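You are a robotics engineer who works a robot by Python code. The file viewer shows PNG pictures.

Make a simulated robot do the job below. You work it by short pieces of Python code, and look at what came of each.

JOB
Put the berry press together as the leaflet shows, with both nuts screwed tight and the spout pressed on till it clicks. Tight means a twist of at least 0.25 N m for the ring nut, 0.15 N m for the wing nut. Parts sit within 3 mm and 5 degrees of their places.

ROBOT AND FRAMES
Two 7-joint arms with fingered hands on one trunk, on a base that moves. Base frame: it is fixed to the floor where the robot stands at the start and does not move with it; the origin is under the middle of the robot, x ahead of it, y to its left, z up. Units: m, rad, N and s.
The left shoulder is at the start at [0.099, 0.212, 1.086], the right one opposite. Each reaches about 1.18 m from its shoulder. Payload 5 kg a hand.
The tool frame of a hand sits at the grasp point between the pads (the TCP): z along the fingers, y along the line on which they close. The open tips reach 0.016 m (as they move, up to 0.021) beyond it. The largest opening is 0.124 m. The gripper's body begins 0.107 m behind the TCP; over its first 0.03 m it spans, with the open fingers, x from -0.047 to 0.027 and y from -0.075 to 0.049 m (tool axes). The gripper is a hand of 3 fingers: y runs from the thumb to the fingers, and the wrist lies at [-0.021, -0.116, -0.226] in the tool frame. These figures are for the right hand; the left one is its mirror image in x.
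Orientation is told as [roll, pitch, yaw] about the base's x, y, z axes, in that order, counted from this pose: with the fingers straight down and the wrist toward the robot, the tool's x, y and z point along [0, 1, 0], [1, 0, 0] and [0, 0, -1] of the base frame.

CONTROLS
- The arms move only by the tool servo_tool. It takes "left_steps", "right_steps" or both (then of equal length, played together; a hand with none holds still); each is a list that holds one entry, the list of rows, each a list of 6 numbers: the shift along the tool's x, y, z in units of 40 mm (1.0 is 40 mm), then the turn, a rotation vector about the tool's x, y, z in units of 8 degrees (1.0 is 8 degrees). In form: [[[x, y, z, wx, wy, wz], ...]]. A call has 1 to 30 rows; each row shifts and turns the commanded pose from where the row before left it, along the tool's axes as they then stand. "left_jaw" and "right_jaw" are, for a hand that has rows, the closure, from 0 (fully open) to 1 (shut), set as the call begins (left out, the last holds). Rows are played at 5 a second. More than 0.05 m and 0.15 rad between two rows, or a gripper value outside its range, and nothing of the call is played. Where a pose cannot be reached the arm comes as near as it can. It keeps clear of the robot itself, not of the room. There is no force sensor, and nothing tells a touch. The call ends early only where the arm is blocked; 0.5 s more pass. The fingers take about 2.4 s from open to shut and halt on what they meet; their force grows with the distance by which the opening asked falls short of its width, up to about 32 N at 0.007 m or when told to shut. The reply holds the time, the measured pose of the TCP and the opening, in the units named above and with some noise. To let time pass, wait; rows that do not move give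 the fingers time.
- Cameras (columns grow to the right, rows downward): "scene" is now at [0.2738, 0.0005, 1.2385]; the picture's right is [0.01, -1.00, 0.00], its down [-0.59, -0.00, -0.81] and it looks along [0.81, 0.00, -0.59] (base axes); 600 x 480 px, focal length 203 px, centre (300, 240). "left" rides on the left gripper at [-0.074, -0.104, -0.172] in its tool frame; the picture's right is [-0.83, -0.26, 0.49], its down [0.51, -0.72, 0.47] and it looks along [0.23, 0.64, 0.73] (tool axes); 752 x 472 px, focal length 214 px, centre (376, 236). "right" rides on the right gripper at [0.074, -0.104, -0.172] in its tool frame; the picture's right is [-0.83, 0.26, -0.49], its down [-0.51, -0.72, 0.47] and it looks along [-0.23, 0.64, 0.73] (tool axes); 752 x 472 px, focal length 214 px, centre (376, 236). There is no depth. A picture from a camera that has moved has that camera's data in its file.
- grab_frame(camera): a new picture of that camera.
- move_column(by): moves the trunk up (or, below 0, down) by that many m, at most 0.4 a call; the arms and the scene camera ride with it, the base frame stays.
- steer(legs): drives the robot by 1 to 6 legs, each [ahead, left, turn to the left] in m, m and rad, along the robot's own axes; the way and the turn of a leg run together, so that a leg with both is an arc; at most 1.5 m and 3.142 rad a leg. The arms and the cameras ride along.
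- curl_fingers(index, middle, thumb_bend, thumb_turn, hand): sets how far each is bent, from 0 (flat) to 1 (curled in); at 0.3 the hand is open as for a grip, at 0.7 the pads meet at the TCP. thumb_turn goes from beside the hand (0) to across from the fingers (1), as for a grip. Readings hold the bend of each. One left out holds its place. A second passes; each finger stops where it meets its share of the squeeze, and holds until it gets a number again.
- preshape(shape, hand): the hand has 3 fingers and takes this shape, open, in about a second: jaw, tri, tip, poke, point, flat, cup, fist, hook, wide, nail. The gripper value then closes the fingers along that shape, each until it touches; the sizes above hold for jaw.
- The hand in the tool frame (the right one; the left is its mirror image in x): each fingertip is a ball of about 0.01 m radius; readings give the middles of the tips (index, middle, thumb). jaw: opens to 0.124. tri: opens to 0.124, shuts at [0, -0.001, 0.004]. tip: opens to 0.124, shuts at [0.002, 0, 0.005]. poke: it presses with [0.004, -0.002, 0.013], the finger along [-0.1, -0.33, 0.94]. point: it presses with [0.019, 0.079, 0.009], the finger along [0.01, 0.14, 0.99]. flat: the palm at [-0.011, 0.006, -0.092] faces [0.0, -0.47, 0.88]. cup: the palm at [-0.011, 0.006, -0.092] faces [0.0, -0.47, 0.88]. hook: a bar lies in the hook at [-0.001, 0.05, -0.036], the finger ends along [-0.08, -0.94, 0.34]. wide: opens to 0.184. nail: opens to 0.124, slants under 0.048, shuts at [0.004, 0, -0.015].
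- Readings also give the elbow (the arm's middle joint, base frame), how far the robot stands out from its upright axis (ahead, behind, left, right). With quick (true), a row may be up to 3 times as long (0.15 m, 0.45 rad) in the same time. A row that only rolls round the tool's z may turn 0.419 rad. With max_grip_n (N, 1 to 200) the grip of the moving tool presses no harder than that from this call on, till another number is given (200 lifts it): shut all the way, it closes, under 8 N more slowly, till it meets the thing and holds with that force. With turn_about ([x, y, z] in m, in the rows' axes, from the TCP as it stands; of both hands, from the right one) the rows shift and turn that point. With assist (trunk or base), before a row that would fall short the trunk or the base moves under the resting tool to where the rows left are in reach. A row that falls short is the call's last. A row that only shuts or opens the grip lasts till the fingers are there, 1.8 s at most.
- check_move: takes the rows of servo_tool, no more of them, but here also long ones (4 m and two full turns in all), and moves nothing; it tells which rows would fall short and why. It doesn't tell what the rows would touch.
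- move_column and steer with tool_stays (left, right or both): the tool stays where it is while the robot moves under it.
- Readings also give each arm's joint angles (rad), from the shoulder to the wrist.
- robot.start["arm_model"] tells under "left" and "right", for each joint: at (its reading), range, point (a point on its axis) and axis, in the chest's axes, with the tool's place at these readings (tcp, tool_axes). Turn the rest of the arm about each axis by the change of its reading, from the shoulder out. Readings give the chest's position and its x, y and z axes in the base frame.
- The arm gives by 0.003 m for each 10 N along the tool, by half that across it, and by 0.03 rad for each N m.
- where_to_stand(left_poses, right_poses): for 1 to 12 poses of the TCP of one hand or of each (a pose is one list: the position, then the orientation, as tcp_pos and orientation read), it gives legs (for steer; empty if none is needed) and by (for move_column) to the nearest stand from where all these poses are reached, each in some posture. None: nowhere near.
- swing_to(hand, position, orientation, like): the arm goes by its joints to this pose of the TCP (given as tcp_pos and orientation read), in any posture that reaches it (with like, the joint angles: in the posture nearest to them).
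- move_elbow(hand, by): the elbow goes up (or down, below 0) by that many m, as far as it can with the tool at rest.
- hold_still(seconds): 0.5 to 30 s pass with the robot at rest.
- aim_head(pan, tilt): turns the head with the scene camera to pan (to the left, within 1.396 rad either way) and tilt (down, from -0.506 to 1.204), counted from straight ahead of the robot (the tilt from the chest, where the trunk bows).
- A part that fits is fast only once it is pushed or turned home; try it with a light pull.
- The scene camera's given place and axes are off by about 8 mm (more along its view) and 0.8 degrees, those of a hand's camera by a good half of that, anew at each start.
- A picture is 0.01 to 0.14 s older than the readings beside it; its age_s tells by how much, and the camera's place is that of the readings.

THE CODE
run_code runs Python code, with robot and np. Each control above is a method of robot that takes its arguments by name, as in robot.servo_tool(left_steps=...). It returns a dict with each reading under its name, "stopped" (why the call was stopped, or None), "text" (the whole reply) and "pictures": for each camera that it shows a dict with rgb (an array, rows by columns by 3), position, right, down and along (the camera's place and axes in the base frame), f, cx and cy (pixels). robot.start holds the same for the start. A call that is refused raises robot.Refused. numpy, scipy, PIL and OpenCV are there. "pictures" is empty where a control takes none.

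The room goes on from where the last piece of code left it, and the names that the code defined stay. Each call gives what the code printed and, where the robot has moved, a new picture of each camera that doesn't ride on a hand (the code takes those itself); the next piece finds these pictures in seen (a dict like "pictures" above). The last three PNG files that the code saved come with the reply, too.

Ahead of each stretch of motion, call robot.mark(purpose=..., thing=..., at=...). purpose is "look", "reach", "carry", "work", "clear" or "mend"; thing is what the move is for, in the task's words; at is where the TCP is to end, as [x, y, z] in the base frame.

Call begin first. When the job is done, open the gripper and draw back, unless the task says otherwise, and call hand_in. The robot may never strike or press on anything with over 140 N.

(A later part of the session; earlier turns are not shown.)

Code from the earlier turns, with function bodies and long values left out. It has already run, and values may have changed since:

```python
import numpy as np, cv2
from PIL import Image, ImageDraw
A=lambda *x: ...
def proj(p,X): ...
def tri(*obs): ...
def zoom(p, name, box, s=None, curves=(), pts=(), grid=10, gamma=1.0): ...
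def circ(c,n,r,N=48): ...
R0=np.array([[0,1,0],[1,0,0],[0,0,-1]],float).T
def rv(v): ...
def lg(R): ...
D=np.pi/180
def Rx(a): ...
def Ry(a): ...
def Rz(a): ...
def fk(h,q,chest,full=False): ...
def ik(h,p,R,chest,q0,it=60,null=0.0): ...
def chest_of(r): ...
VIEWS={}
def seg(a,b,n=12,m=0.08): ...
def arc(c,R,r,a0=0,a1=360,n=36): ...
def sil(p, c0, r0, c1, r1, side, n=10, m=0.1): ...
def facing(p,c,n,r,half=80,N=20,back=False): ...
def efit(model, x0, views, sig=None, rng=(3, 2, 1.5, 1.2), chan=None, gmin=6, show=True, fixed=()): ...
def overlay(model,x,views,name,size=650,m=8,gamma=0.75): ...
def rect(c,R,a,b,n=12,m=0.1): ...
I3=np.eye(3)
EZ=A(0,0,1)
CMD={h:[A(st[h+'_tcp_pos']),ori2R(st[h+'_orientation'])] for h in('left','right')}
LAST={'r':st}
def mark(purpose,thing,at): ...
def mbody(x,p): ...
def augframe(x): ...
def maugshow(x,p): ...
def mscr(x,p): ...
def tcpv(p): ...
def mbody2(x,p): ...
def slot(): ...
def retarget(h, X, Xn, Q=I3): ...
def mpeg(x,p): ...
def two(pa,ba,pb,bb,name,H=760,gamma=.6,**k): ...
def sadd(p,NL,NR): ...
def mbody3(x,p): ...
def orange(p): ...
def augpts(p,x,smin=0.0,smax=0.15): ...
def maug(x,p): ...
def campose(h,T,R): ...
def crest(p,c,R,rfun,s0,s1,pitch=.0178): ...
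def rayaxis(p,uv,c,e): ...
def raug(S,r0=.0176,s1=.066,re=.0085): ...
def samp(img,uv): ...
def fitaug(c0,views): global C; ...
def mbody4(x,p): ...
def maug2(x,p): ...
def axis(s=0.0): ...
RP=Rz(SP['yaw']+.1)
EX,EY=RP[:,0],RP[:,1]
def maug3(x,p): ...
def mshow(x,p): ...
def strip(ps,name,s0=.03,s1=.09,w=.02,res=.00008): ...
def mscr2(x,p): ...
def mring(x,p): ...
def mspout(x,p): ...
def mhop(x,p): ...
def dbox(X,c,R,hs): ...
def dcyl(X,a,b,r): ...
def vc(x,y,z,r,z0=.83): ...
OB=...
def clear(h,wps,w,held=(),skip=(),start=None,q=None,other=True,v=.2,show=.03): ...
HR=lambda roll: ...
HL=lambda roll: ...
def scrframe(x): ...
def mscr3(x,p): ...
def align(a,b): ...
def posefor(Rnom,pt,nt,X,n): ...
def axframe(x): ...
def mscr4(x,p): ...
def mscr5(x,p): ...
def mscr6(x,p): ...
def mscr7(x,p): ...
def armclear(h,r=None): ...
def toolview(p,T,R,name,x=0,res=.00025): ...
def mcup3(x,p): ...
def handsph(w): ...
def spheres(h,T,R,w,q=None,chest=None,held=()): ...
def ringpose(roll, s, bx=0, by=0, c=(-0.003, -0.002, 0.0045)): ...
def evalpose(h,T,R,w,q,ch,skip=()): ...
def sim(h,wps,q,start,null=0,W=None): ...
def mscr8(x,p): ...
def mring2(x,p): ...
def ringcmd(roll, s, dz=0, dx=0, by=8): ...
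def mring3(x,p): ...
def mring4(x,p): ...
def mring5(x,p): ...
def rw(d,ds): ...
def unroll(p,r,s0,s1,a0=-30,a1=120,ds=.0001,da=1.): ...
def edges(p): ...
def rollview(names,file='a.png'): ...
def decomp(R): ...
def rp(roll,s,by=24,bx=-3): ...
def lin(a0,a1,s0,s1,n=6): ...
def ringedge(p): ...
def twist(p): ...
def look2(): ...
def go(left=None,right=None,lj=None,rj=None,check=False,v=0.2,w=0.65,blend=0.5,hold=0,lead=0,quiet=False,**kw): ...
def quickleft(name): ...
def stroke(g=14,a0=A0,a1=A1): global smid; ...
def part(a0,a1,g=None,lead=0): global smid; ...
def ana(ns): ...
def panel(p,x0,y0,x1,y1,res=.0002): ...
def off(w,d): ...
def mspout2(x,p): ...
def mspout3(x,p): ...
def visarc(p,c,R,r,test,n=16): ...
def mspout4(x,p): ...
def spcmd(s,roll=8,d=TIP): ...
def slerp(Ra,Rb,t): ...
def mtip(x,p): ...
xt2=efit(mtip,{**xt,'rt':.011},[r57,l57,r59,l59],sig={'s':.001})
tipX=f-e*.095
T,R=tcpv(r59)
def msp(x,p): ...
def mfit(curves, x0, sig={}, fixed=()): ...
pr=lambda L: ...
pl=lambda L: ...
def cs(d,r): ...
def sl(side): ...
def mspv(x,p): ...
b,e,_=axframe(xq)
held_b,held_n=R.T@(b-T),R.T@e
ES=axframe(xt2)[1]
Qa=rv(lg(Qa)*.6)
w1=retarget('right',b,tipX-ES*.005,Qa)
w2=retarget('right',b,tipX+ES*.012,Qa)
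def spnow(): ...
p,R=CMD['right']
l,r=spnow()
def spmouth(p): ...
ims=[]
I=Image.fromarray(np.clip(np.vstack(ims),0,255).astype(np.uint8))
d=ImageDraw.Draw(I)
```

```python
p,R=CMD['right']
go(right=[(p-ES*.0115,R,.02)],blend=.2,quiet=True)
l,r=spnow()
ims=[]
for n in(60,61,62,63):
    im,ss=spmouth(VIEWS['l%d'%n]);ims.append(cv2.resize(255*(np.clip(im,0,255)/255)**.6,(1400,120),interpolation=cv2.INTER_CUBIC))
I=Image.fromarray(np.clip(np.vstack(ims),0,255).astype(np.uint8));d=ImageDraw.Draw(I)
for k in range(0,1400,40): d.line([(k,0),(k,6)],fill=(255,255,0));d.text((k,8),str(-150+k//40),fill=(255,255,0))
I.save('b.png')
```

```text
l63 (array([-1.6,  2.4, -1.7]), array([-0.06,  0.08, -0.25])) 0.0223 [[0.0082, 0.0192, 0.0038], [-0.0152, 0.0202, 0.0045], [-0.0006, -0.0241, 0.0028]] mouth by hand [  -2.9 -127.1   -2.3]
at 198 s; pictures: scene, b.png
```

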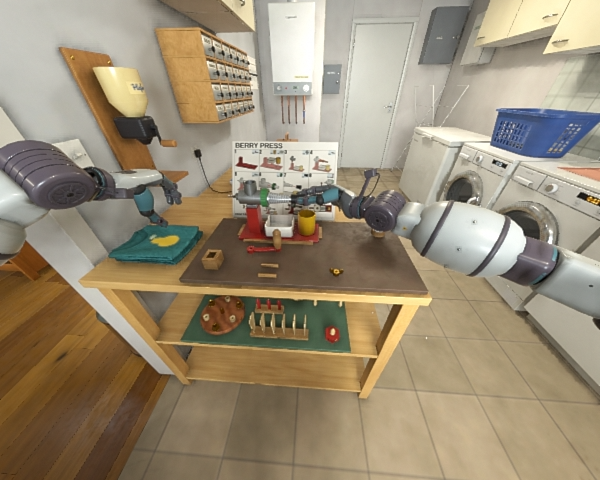

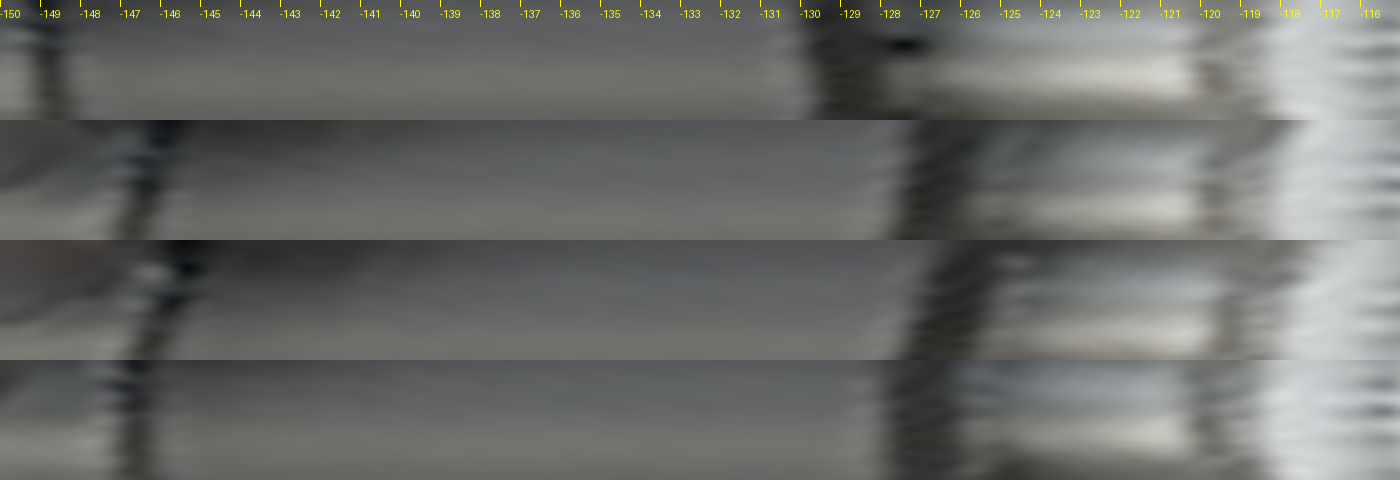

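```python
p,R=CMD['right']
go(right=[(p-ES*.0016,R,.01)],blend=.1,quiet=True)
l,r=spnow()
ims=[]
for n in(61,62,63,64):
    im,ss=spmouth(VIEWS['l%d'%n]);ims.append(cv2.resize(255*(np.clip(im,0,255)/255)**.6,(1400,120),interpolation=cv2.INTER_CUBIC))
I=Image.fromarray(np.clip(np.vstack(ims),0,255).astype(np.uint8));d=ImageDraw.Draw(I)
for k in range(0,1400,40): d.line([(k,0),(k,6)],fill=(255,255,0));d.text((k,8),str(-150+k//40),fill=(255,255,0))
I.save('b.png')
zoom(l,'a.png',(440,110,540,210),gamma=.7)
```

```text
l64 (array([-1.6,  3.8, -1.7]), array([-0.04,  0.05, -0.22])) 0.0222 [[0.0075, 0.0203, 0.0039], [-0.0152, 0.0202, 0.0045], [-0.0006, -0.0241, 0.0028]] mouth by hand [  -2.9 -127.3   -2.4]
a.png box (440, 110, 540, 210) scale 12.0
at 199 s; pictures: scene, b.png, a.png
```

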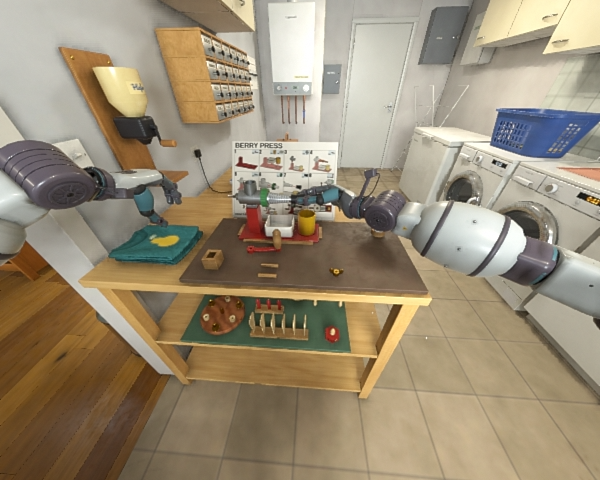

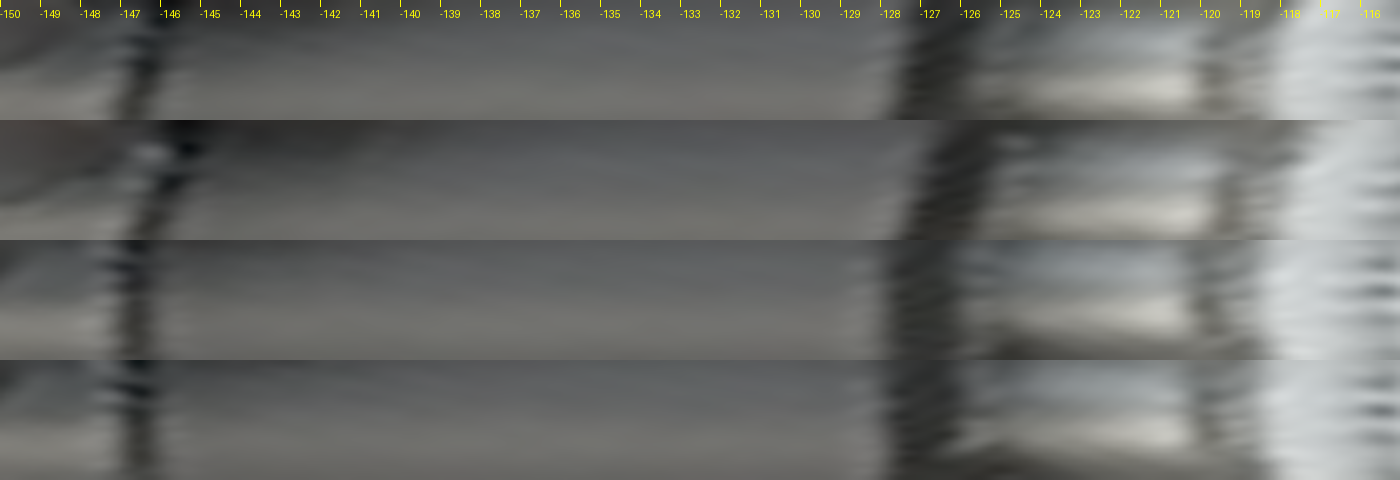

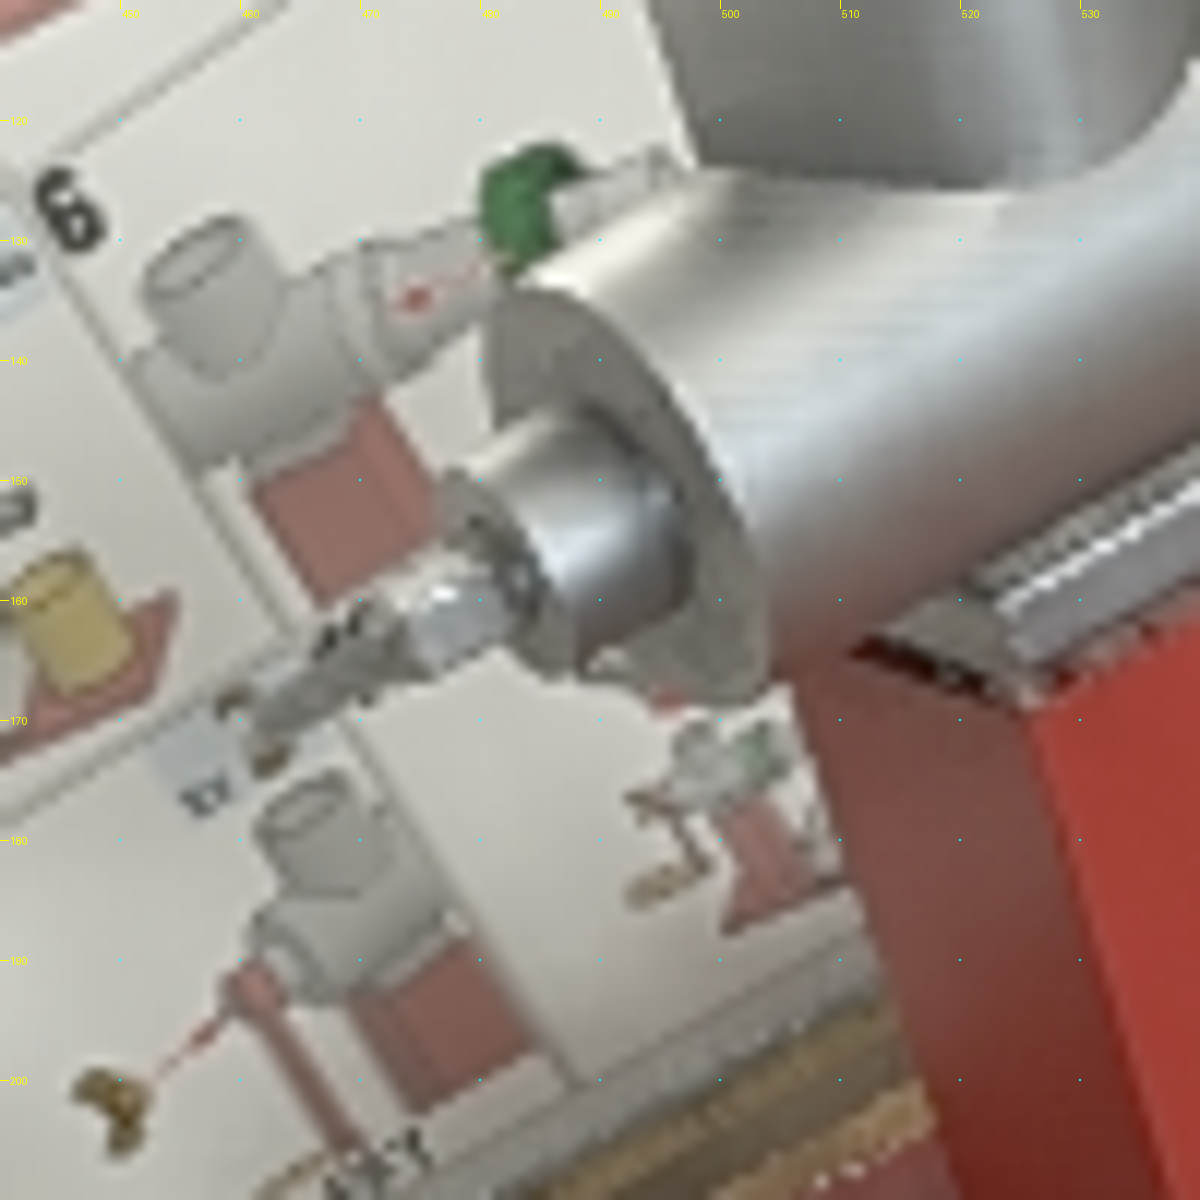

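```python
def cropat(p,X,h=22,s=9,gamma=.8):
    u,v=proj(p,X);M=np.float32([[1/s,0,u-h-.5+.5/s],[0,1/s,v-h-.5+.5/s]])
    im=cv2.warpAffine(p['rgb'],M,(int(2*h*s),int(2*h*s)),flags=cv2.INTER_CUBIC|cv2.WARP_INVERSE_MAP)
    I=Image.fromarray((255*(np.clip(im,0,255)/255)**gamma).astype(np.uint8));ImageDraw.Draw(I).text((3,3),p['name'],fill=(255,0,0));return np.asarray(I)
def sheet(ims,k,file):
    ims=list(ims)+[ims[0]*0]*(-len(ims)%k);Image.fromarray(np.vstack([np.hstack(ims[i:i+k]) for i in range(0,len(ims),k)])).save(file)
names=[n for n in VIEWS if n[0]=='l' and n[1:].isdigit() and int(n[1:])>=18];print(names)
sel=[n for n in('l20','l22','l24','l26','l28','l30','l33','l34','l36','l37','l38','l40','l44','l56','l57','l64') if n in VIEWS]
sheet([cropat(VIEWS[n],axis(.06),h=20,s=10) for n in sel],4,'a.png')
```

```text
['l18', 'l19', 'l20', 'l22', 'l23', 'l24', 'l25', 'l26', 'l27', 'l28', 'l29', 'l30', 'l31', 'l32', 'l33', 'l34', 'l35', 'l36', 'l37', 'l38', 'l39', 'l40', 'l41', 'l42', 'l43', 'l44', 'l45', 'l46', 'l47', 'l48', 'l49', 'l50', 'l51', 'l52', 'l53', 'l54', 'l55', 'l56', 'l57', 'l58', 'l59', 'l60', 'l61', 'l62', 'l63', 'l64']
at 199 s; pictures: a.png
```

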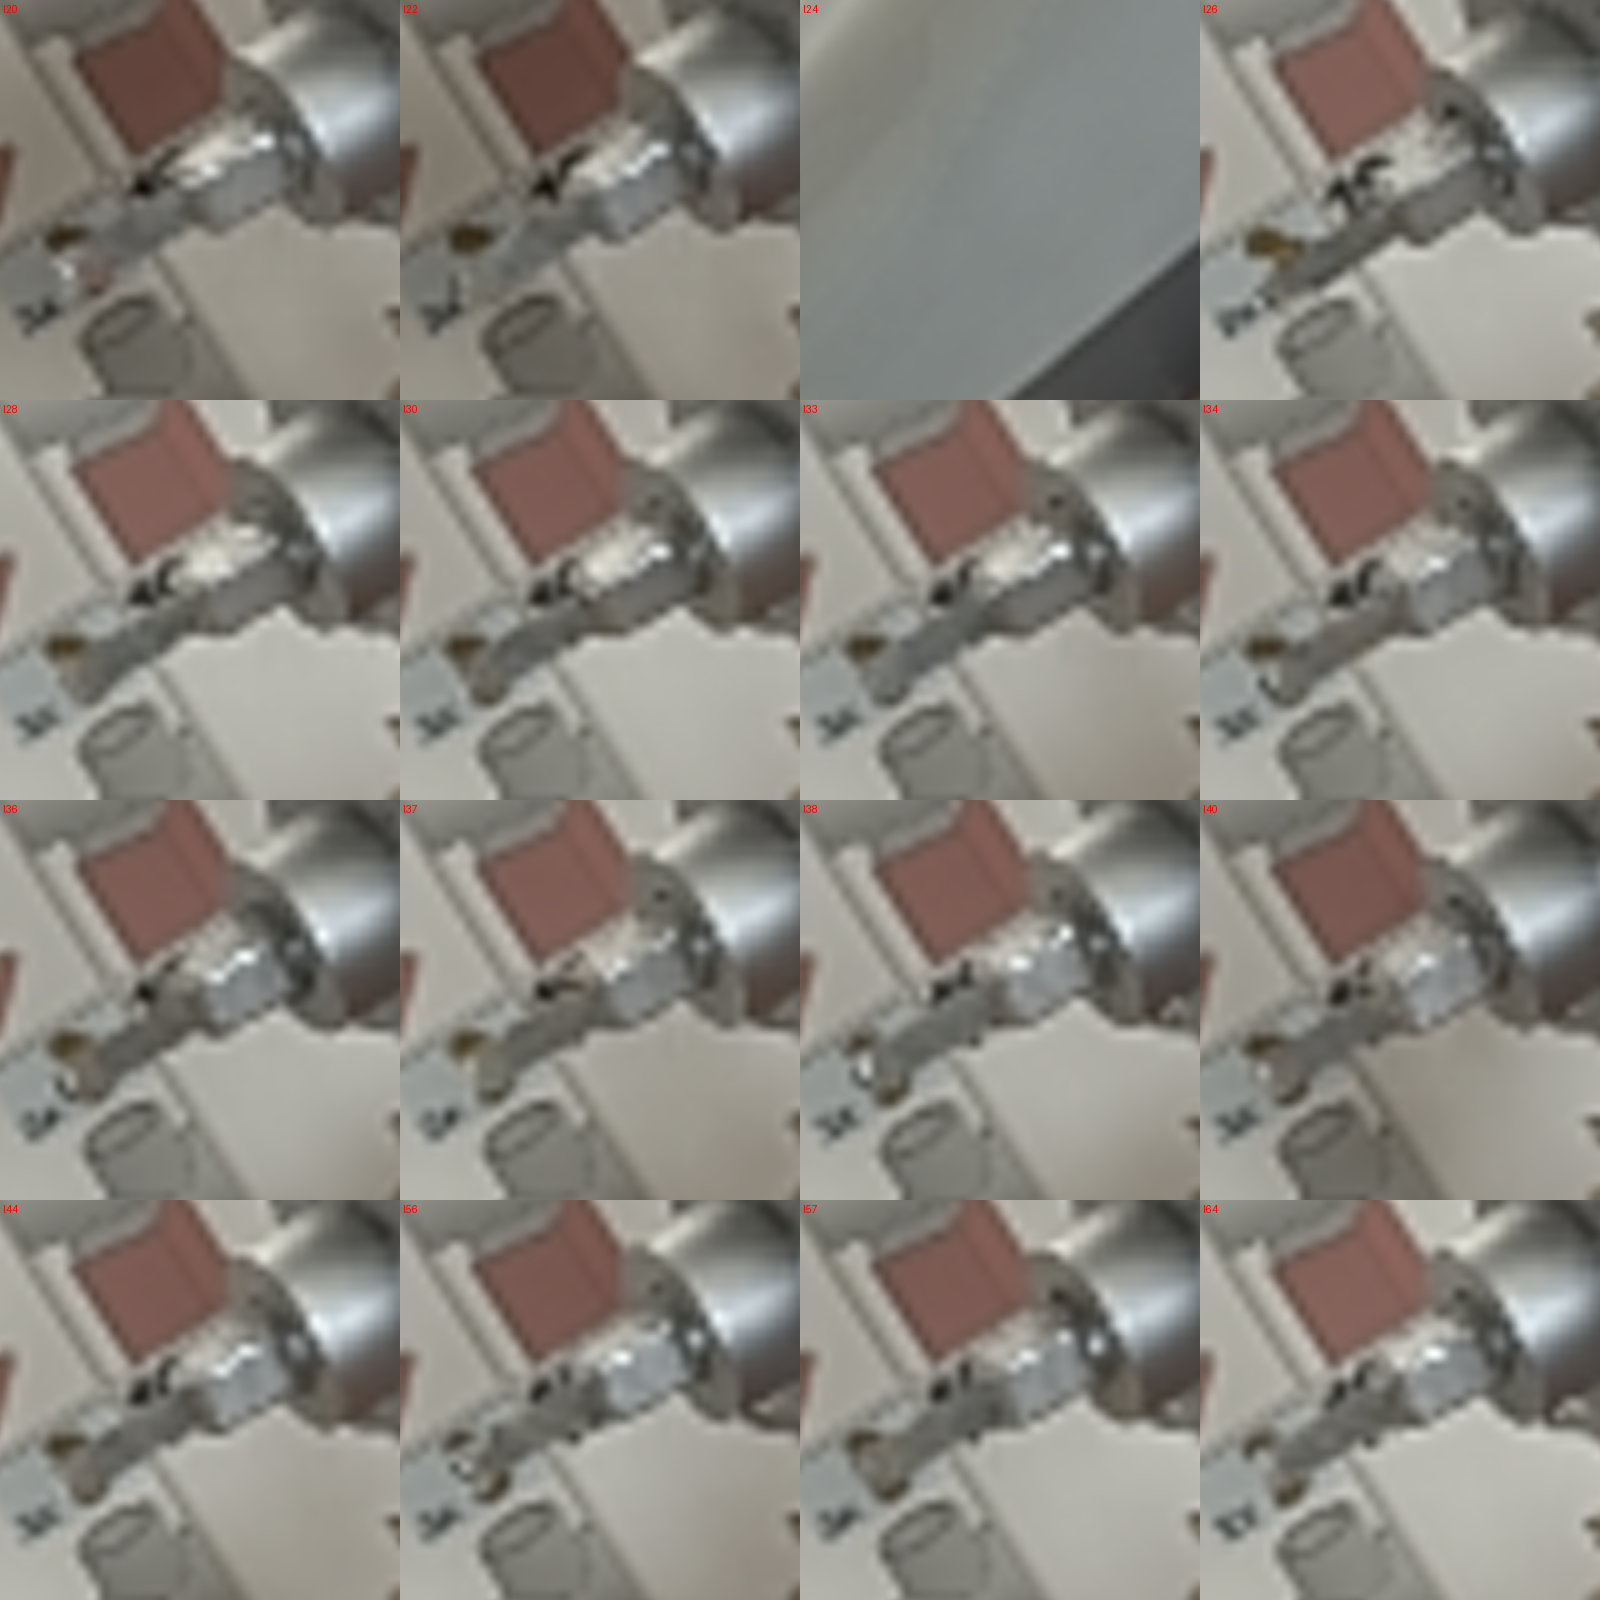

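```python
def vis(X,cam=None):
    o=[]
    for n,p in VIEWS.items():
        d=A(X)-p['position'];z=d@p['along']
        if z<=0.03: continue
        u,v=proj(p,X)
        if 15<u<2*p['cx']-15 and 15<v<2*p['cy']-15: o.append((round(float(np.linalg.norm(d)*z/np.linalg.norm(d)/p['f']*1000),2),n))
    return sorted(o)
print(vis(A(.655,-.102,.845))[:14]);print(vis(A(.76,.153,.845))[:24])
sheet([cropat(VIEWS[n],A(.655,-.102,.845),h=26,s=10,gamma=.6) for n in('r57','r58','r1','r2','r3','l1')],3,'a.png')
sheet([cropat(VIEWS[n],A(.763,.125,.86),h=85,s=3.4,gamma=.7) for n in('r57','r58','l57','r30','l24','r2') if n in VIEWS],3,'b.png')
```

```text
[(0.77, 'r2'), (0.9, 'r58'), (0.92, 'r31'), (0.94, 'r56'), (0.98, 'r30'), (0.99, 'r1'), (1.02, 'l10'), (1.02, 'r52'), (1.03, 'r42'), (1.03, 'r44'), (1.03, 'r45'), (1.03, 'r46'), (1.03, 'r49'), (1.04, 'r43')]
[(0.63, 'r4'), (0.63, 'r7'), (0.71, 'r3'), (0.77, 'r58'), (0.79, 'r31'), (0.85, 'r30'), (0.87, 'r16'), (0.95, 'l14'), (0.95, 'l16'), (0.95, 'l17'), (0.95, 'l19'), (0.95, 'l20'), (0.95, 'l23'), (0.95, 'l24'), (0.95, 'l25'), (0.95, 'l26'), (0.95, 'l27'), (0.95, 'l28'), (0.95, 'l29'), (0.95, 'l30'), (0.95, 'l31'), (0.95, 'l32'), (0.95, 'l33'), (0.95, 'l34')]
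at 199 s; pictures: a.png, b.png
```

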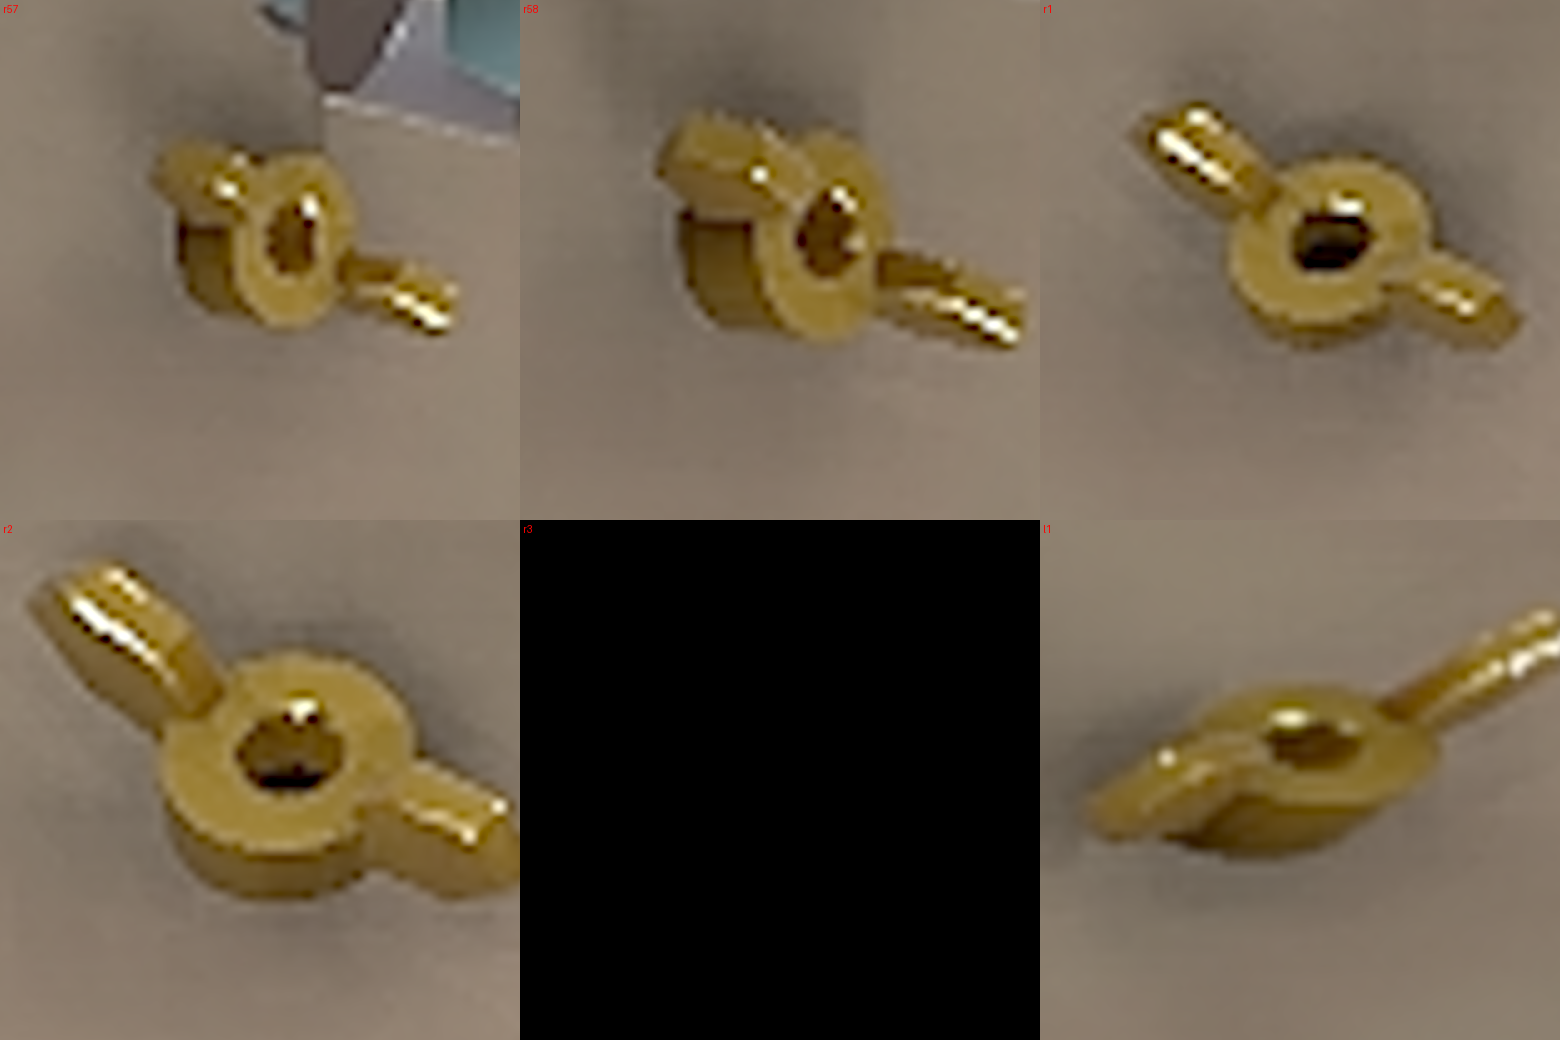

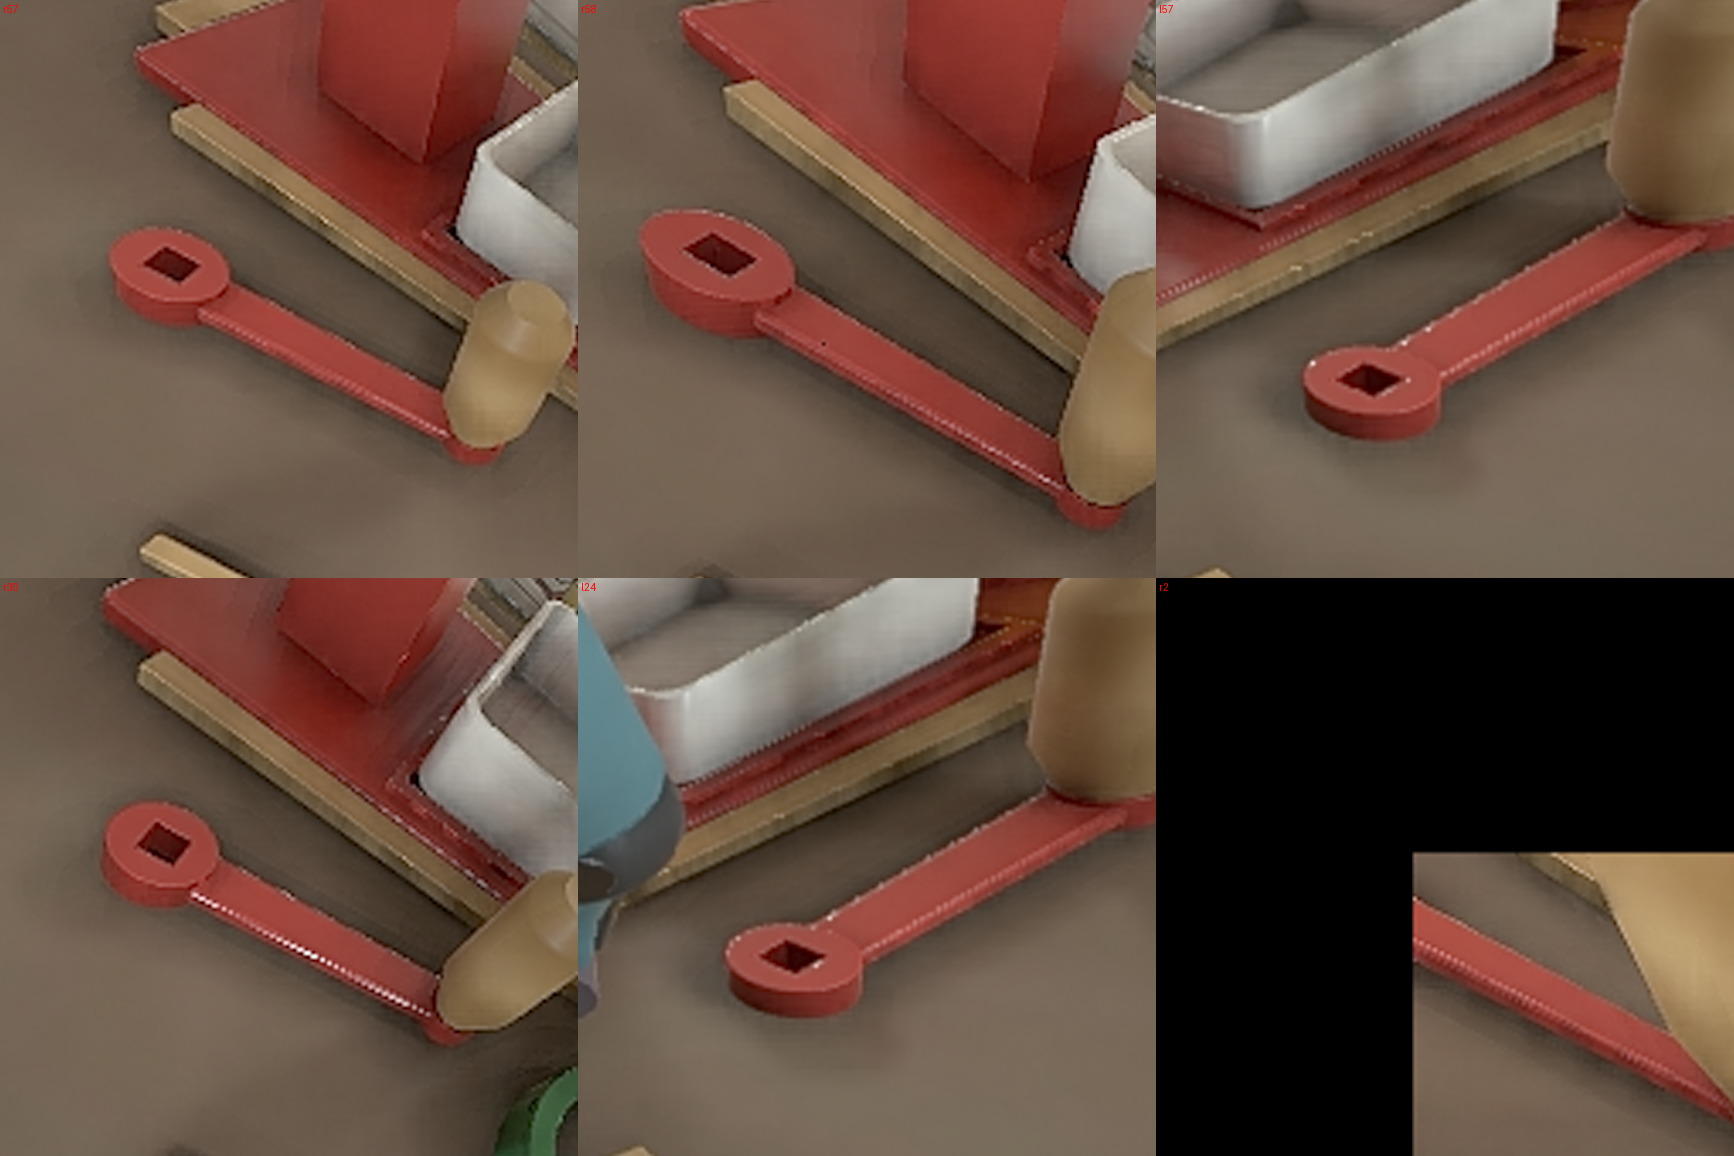

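```python
X0=A(.655,-.102,.845)
cp=lambda n,xy,X=X0,h=26,s=10:(VIEWS[n],proj(VIEWS[n],X)-h+A(xy)/s)
c,res=tri(cp('r57',(293,240)),cp('r58',(310,232)),cp('r1',(291,240)),cp('r2',(291,232)),cp('l1',(273,223)));print(c,res)
YB=(.5,.5,-1.)
def mnut(x,p):
    t=A(x['x'],x['y'],x['z']);w=x['yaw']
    return [(arc(t,Rz(w),x['r'],-55,55,10),YB),(arc(t,Rz(w),x['r'],125,235,10),YB),(arc(t,I3,x['ri'],0,360,16),None),(facing(p,A(x['x'],x['y'],x['z0']),EZ,x['r'],45,8),YB)]
vs=[VIEWS[n] for n in('r57','r58','r1','r2','l1')]
xn=efit(mnut,dict(x=c[0],y=c[1],z=c[2],z0=.8355,r=.0085,ri=.0035,yaw=0),vs,fixed=('yaw',),rng=(2,1.5,1.2))
overlay(mnut,xn,vs,'a.png',size=520,m=14)
for nm,o in(('tipL',[('r57',(152,180)),('r58',(138,168)),('r1',(92,130)),('r2',(28,80))]),('topL',[('r57',(228,188)),('r58',(240,175)),('r1',(140,135)),('r2',(95,85))]),('topR',[('r57',(435,310)),('r58',(480,320)),('r1',(425,290)),('r2',(480,300))]),('tipR',[('r1',(480,325)),('r2',(520,345))])):
    X,res=tri(*[cp(n,xy) for n,xy in o]);print(nm,np.round((X-A(xn['x'],xn['y'],.8352))*1000,1),np.round(res,1))
RG=(1.,-1.,0.)
def mcrank(x,p):
    t=A(x['x'],x['y'],x['z']);R=Rz(x['yaw']);u=R[:,1];v=R[:,0];hc=t-u*x['L'];hc[2]=0
    o=[(facing(p,t,EZ,x['r'],75,14,back=True) if p['cam']=='right' else arc(t,R,x['r'],-30,130,14),RG),(facing(p,t-EZ*x['h'],EZ,x['r'],45,8),RG)]+[(c,None) for c in rect(t,R,x['a'],x['a'],5,.15)]
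    o+=[(seg(t-u*.02+v*x['w']+EZ*x['za'],t-u*.062+v*x['w']+EZ*x['za'],10),RG)]
    if p['name'] in('r57','r58','r30','l57'):
        o+=[(sil(p,hc+EZ*.862,x['rh'],hc+EZ*.895,x['rh'],s,8),None) for s in(1,-1)]
    return o
vs=[VIEWS[n] for n in('r57','r58','r30','l57','r4','r7')]
xc=efit(mcrank,dict(x=.760,y=.153,z=.8475,yaw=3.5,L=.085,r=.0125,h=.011,a=.005,w=.0065,za=-.002,rh=.012),vs,rng=(4,3,2,1.5,1.2))
overlay(mcrank,xc,vs,'b.png',size=600,m=14)
```

```text
[ 0.6571 -0.1035  0.8487] [ 0.1544  0.2889 -0.7103  0.7436 -0.2221 -0.4155  0.6176 -0.4908 -0.0274 -0.0758]
x=0.6571(0.0000) y=-0.1035(0.0001) z=0.8482(0.0001) z0=0.8385(0.0003) r=0.0079(0.0000) ri=0.0032(0.0001) | n 195 med 0.24
tipL [ 1.1 19.9 15.4] [ 0.2 -0.5  0.7 -1.  -1.1  0.7  0.1  0.7]
topL [ 1.2 14.6 21.8] [-0.   0.2 -0.2  0.1 -0.4  0.2  0.5 -0.4]
topR [ -2.2 -14.6  21.4] [ 0.2 -0.1 -0.2  0.   0.3  0.5 -0.2 -0.3]
tipR [ -0.7 -18.3  11.2] [-1.  -0.3  0.8  0.2]
x=0.7572(0.0000) y=0.1512(0.0000) z=0.8486(0.0001) yaw=3.7421(0.0517) L=0.0851(0.0001) r=0.0119(0.0000) h=0.0116(0.0001) a=0.0043(0.0000) w=0.0070(0.0001) za=-0.0047(0.0001) rh=0.0125(0.0000) | n 361 med 0.18
at 199 s; pictures: a.png, b.png
```

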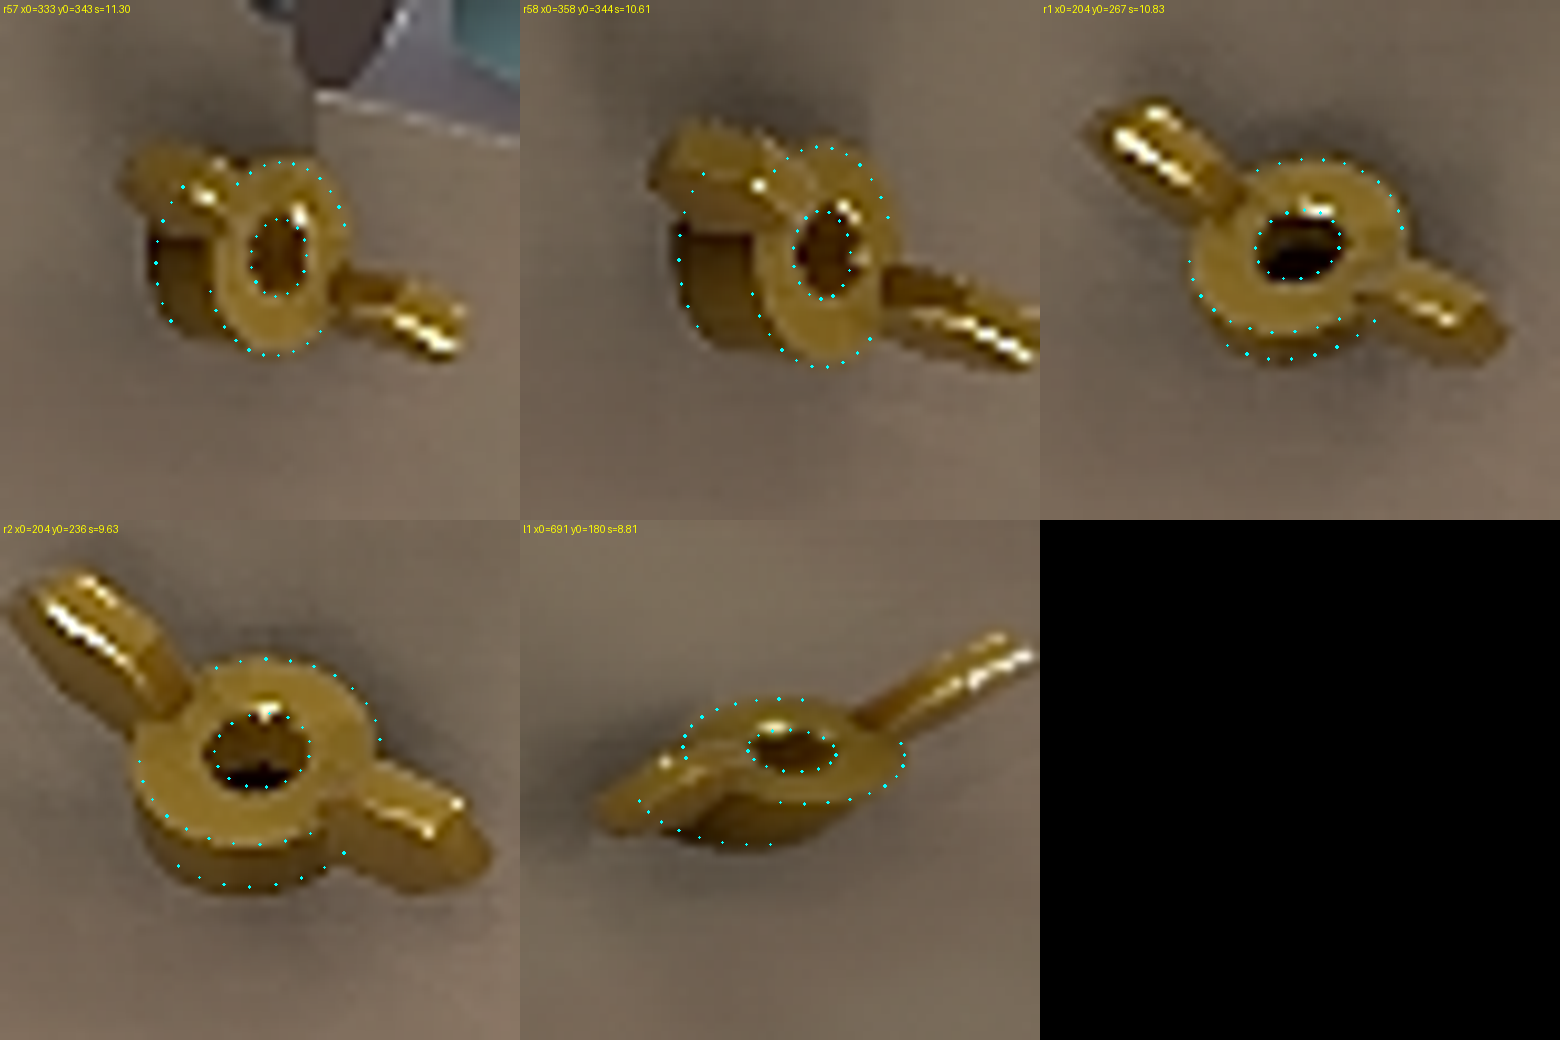

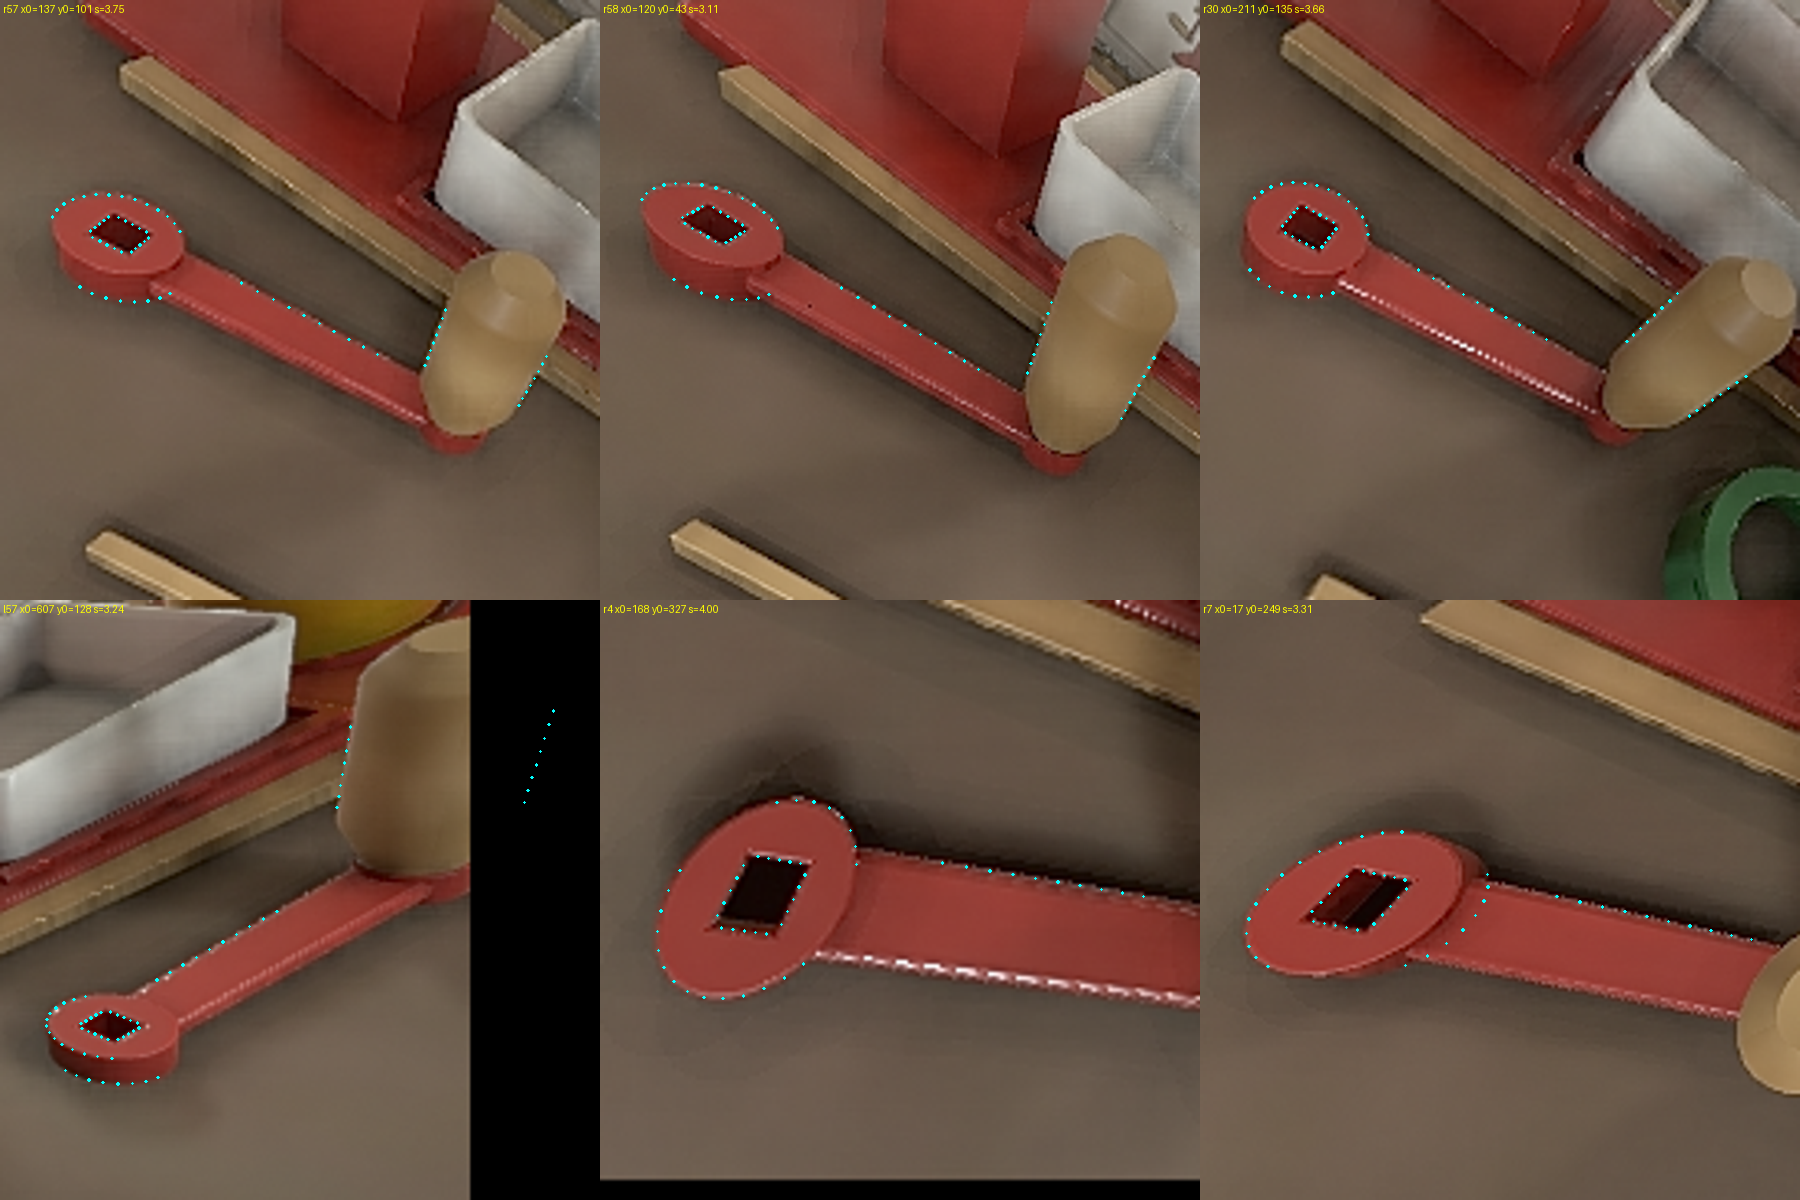

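```python
OB['spout']=lambda X:dcyl(X,axis(-.172)+RP@A(-.0025,0,-.0017),axis(-.128)+RP@A(-.0025,0,-.0017),.02)
HC=A(xc['x'],xc['y'],0)-Rz(xc['yaw'])[:,1]*xc['L'];print(HC)
OB['handle']=vc(HC[0],HC[1],.913,.0125)
ch=chest_of(LAST['r']);qR=A(LAST['r']['right_joint angles']);qL=A(LAST['r']['left_joint angles'])
# crank frame on the table: origin hub underside centre, y from handle to hub, z along the handle
CK0=(A(xc['x'],xc['y'],xc['z']-.012),Rz(xc['yaw']))
def ckplace(th,s,d=(0,0,0)):
    u=rv(-EY*th*D)@EZ   # hub -> handle
    R=np.stack([np.cross(-u,EY),-u,EY],1);return axis(s)+RP@A(d),R
def pickR(g,e): return Rz(xc['yaw']-g)@Rx(90)@R0@Ry(-e)
def follow(h,q,P0,P1,n=8):
    for t in np.linspace(0,1,n+1)[1:]: q,e,_=ik(h,P0[0]+(P1[0]-P0[0])*t,slerp(P0[1],P1[1],t),ch,q,it=25)
    return q
CG=A(-.0035,-.0005,.0035)
for g,e in((10,15),(20,15),(30,15),(20,8)):
    R=pickR(g,e);T=HC+EZ*.884-R@CG
    q=follow('right',qR,CMD['right'],(T,R));q,er,txt=evalpose('right',T,R,.05,q,ch,skip=('handle',));print('pick',g,e,np.round(q,2),round(er,4),txt,np.round(fk('right',q,ch,True)[2][3],2))
    for th in(45,70,90):
        c,Rc=ckplace(th,.051);Q=Rc@CK0[1].T;T2=c+Q@(T-CK0[0]);R2=Q@R
        q2=follow('right',q,(T,R),(T2,R2));q2,er,txt=evalpose('right',T2,R2,.025,q2,ch,skip=('handle',));P=fk('right',q2,ch,True)[2]
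        print('   th',th,np.round(q2,2),round(er,4),txt,'elb',np.round(P[3],2),'wr',np.round(P[5],2))
```

```text
[0.7628 0.0663 0.    ]
pick 10 15 [ 1.47  0.75 -1.04  2.01 -2.64  0.49 -1.13] 0.0 arm-table -9 middle-tray -8 middle-cup 10 index-tray 11 [ 0.39 -0.51  0.86]
   th 45 [ 2.47 -0.14 -1.89  1.58 -2.79  1.89 -1.37] 0.0 middle-barrel 69 thumb-barrel 69 thumb-shaft 72 middle-throat 74 elb [ 0.55 -0.11  1.21] wr [0.57 0.31 1.07]
   th 70 [ 2.63 -0.38 -2.37  1.54 -2.66  1.99 -0.85] 0.0266 cam-towel 52 wrist-table 53 cam-table 57 wrist-block 69 elb [ 0.5  -0.01  1.25] wr [0.57 0.3  0.93]
   th 90 [ 0.69 -0.38 -0.24  1.56 -2.84 -0.76 -2.98] 0.2331 cam-table -27 wrist-table -20 cam-towel -9 wrist-block 6 elb [ 0.16 -0.02  0.65] wr [0.59 0.09 0.68]
pick 20 15 [ 1.25  0.61 -0.81  2.09 -2.84  0.73 -1.13] 0.0003 arm-table -0 middle-tray 1 index-tray 13 middle-cup 16 [ 0.36 -0.46  0.78]
   th 45 [ 2.66 -0.28 -2.17  1.57 -2.62  1.87 -1.06] 0.0 thumb-barrel 66 thumb-shaft 68 middle-barrel 72 middle-throat 77 elb [ 0.51 -0.05  1.28] wr [0.56 0.31 1.02]
   th 70 [ 2.58 -0.38 -2.46  1.48 -2.73  1.99 -0.79] 0.0661 wrist-table 9 cam-towel 19 wrist-block 20 cam-table 28 elb [ 0.51 -0.01  1.23] wr [0.61 0.27 0.9 ]
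   th 90 [ 0.84 -0.38 -0.24  1.36 -2.84 -1.07 -2.98] 0.2178 cam-table -49 wrist-table -46 cam-towel -35 palm-block -8 elb [ 0.22 -0.02  0.67] wr [0.64 0.12 0.67]
pick 30 15 [ 0.88  0.02 -0.31  2.14 -2.84  1.01 -1.78] 0.0204 middle-tray 8 index-tray 16 middle-cup 24 middle-table 25 [ 0.25 -0.21  0.64]
   th 45 [ 2.63 -0.32 -2.25  1.54 -2.73  1.97 -1.  ] 0.0 thumb-barrel 63 thumb-shaft 64 middle-barrel 75 middle-throat 79 elb [ 0.51 -0.03  1.26] wr [0.57 0.31 0.98]
   th 70 [ 0.7  -0.38 -0.24  1.61 -2.84 -0.69 -2.98] 0.2371 wrist-table -19 cam-towel -14 cam-table 2 wrist-block 17 elb [ 0.17 -0.02  0.65] wr [0.59 0.08 0.71]
   th 90 [ 0.98 -0.38 -0.24  1.15 -2.84 -1.35 -2.98] 0.2033 wrist-table -77 cam-table -65 cam-towel -21 palm-block -15 elb [ 0.28 -0.02  0.69] wr [0.69 0.14 0.67]
pick 20 8 [ 1.11  0.52 -0.67  2.07 -2.84  0.63 -1.22] 0.0 middle-tray 0 arm-table 8 index-tray 13 wrist-table 14 [ 0.32 -0.43  0.73]
   th 45 [ 2.71 -0.25 -2.21  1.65 -2.65  1.79 -0.95] 0.0 thumb-barrel 66 thumb-shaft 69 middle-barrel 71 middle-throat 76 elb [ 0.51 -0.06  1.3 ] wr [0.56 0.28 1.02]
   th 70 [ 0.58 -0.38 -0.27  1.8  -2.84 -0.28 -2.98] 0.2304 wrist-table 22 cam-table 28 cam-towel 30 wrist-block 42 elb [ 0.11 -0.02  0.65] wr [0.54 0.06 0.73]
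   th 90 [ 0.84 -0.38 -0.28  1.37 -2.84 -1.   -2.98] 0.1837 cam-table -53 wrist-table -44 cam-towel -21 wrist-block -17 elb [ 0.22 -0.02  0.67] wr [0.64 0.13 0.69]
at 199 s; pictures: none, as the robot has not moved
```

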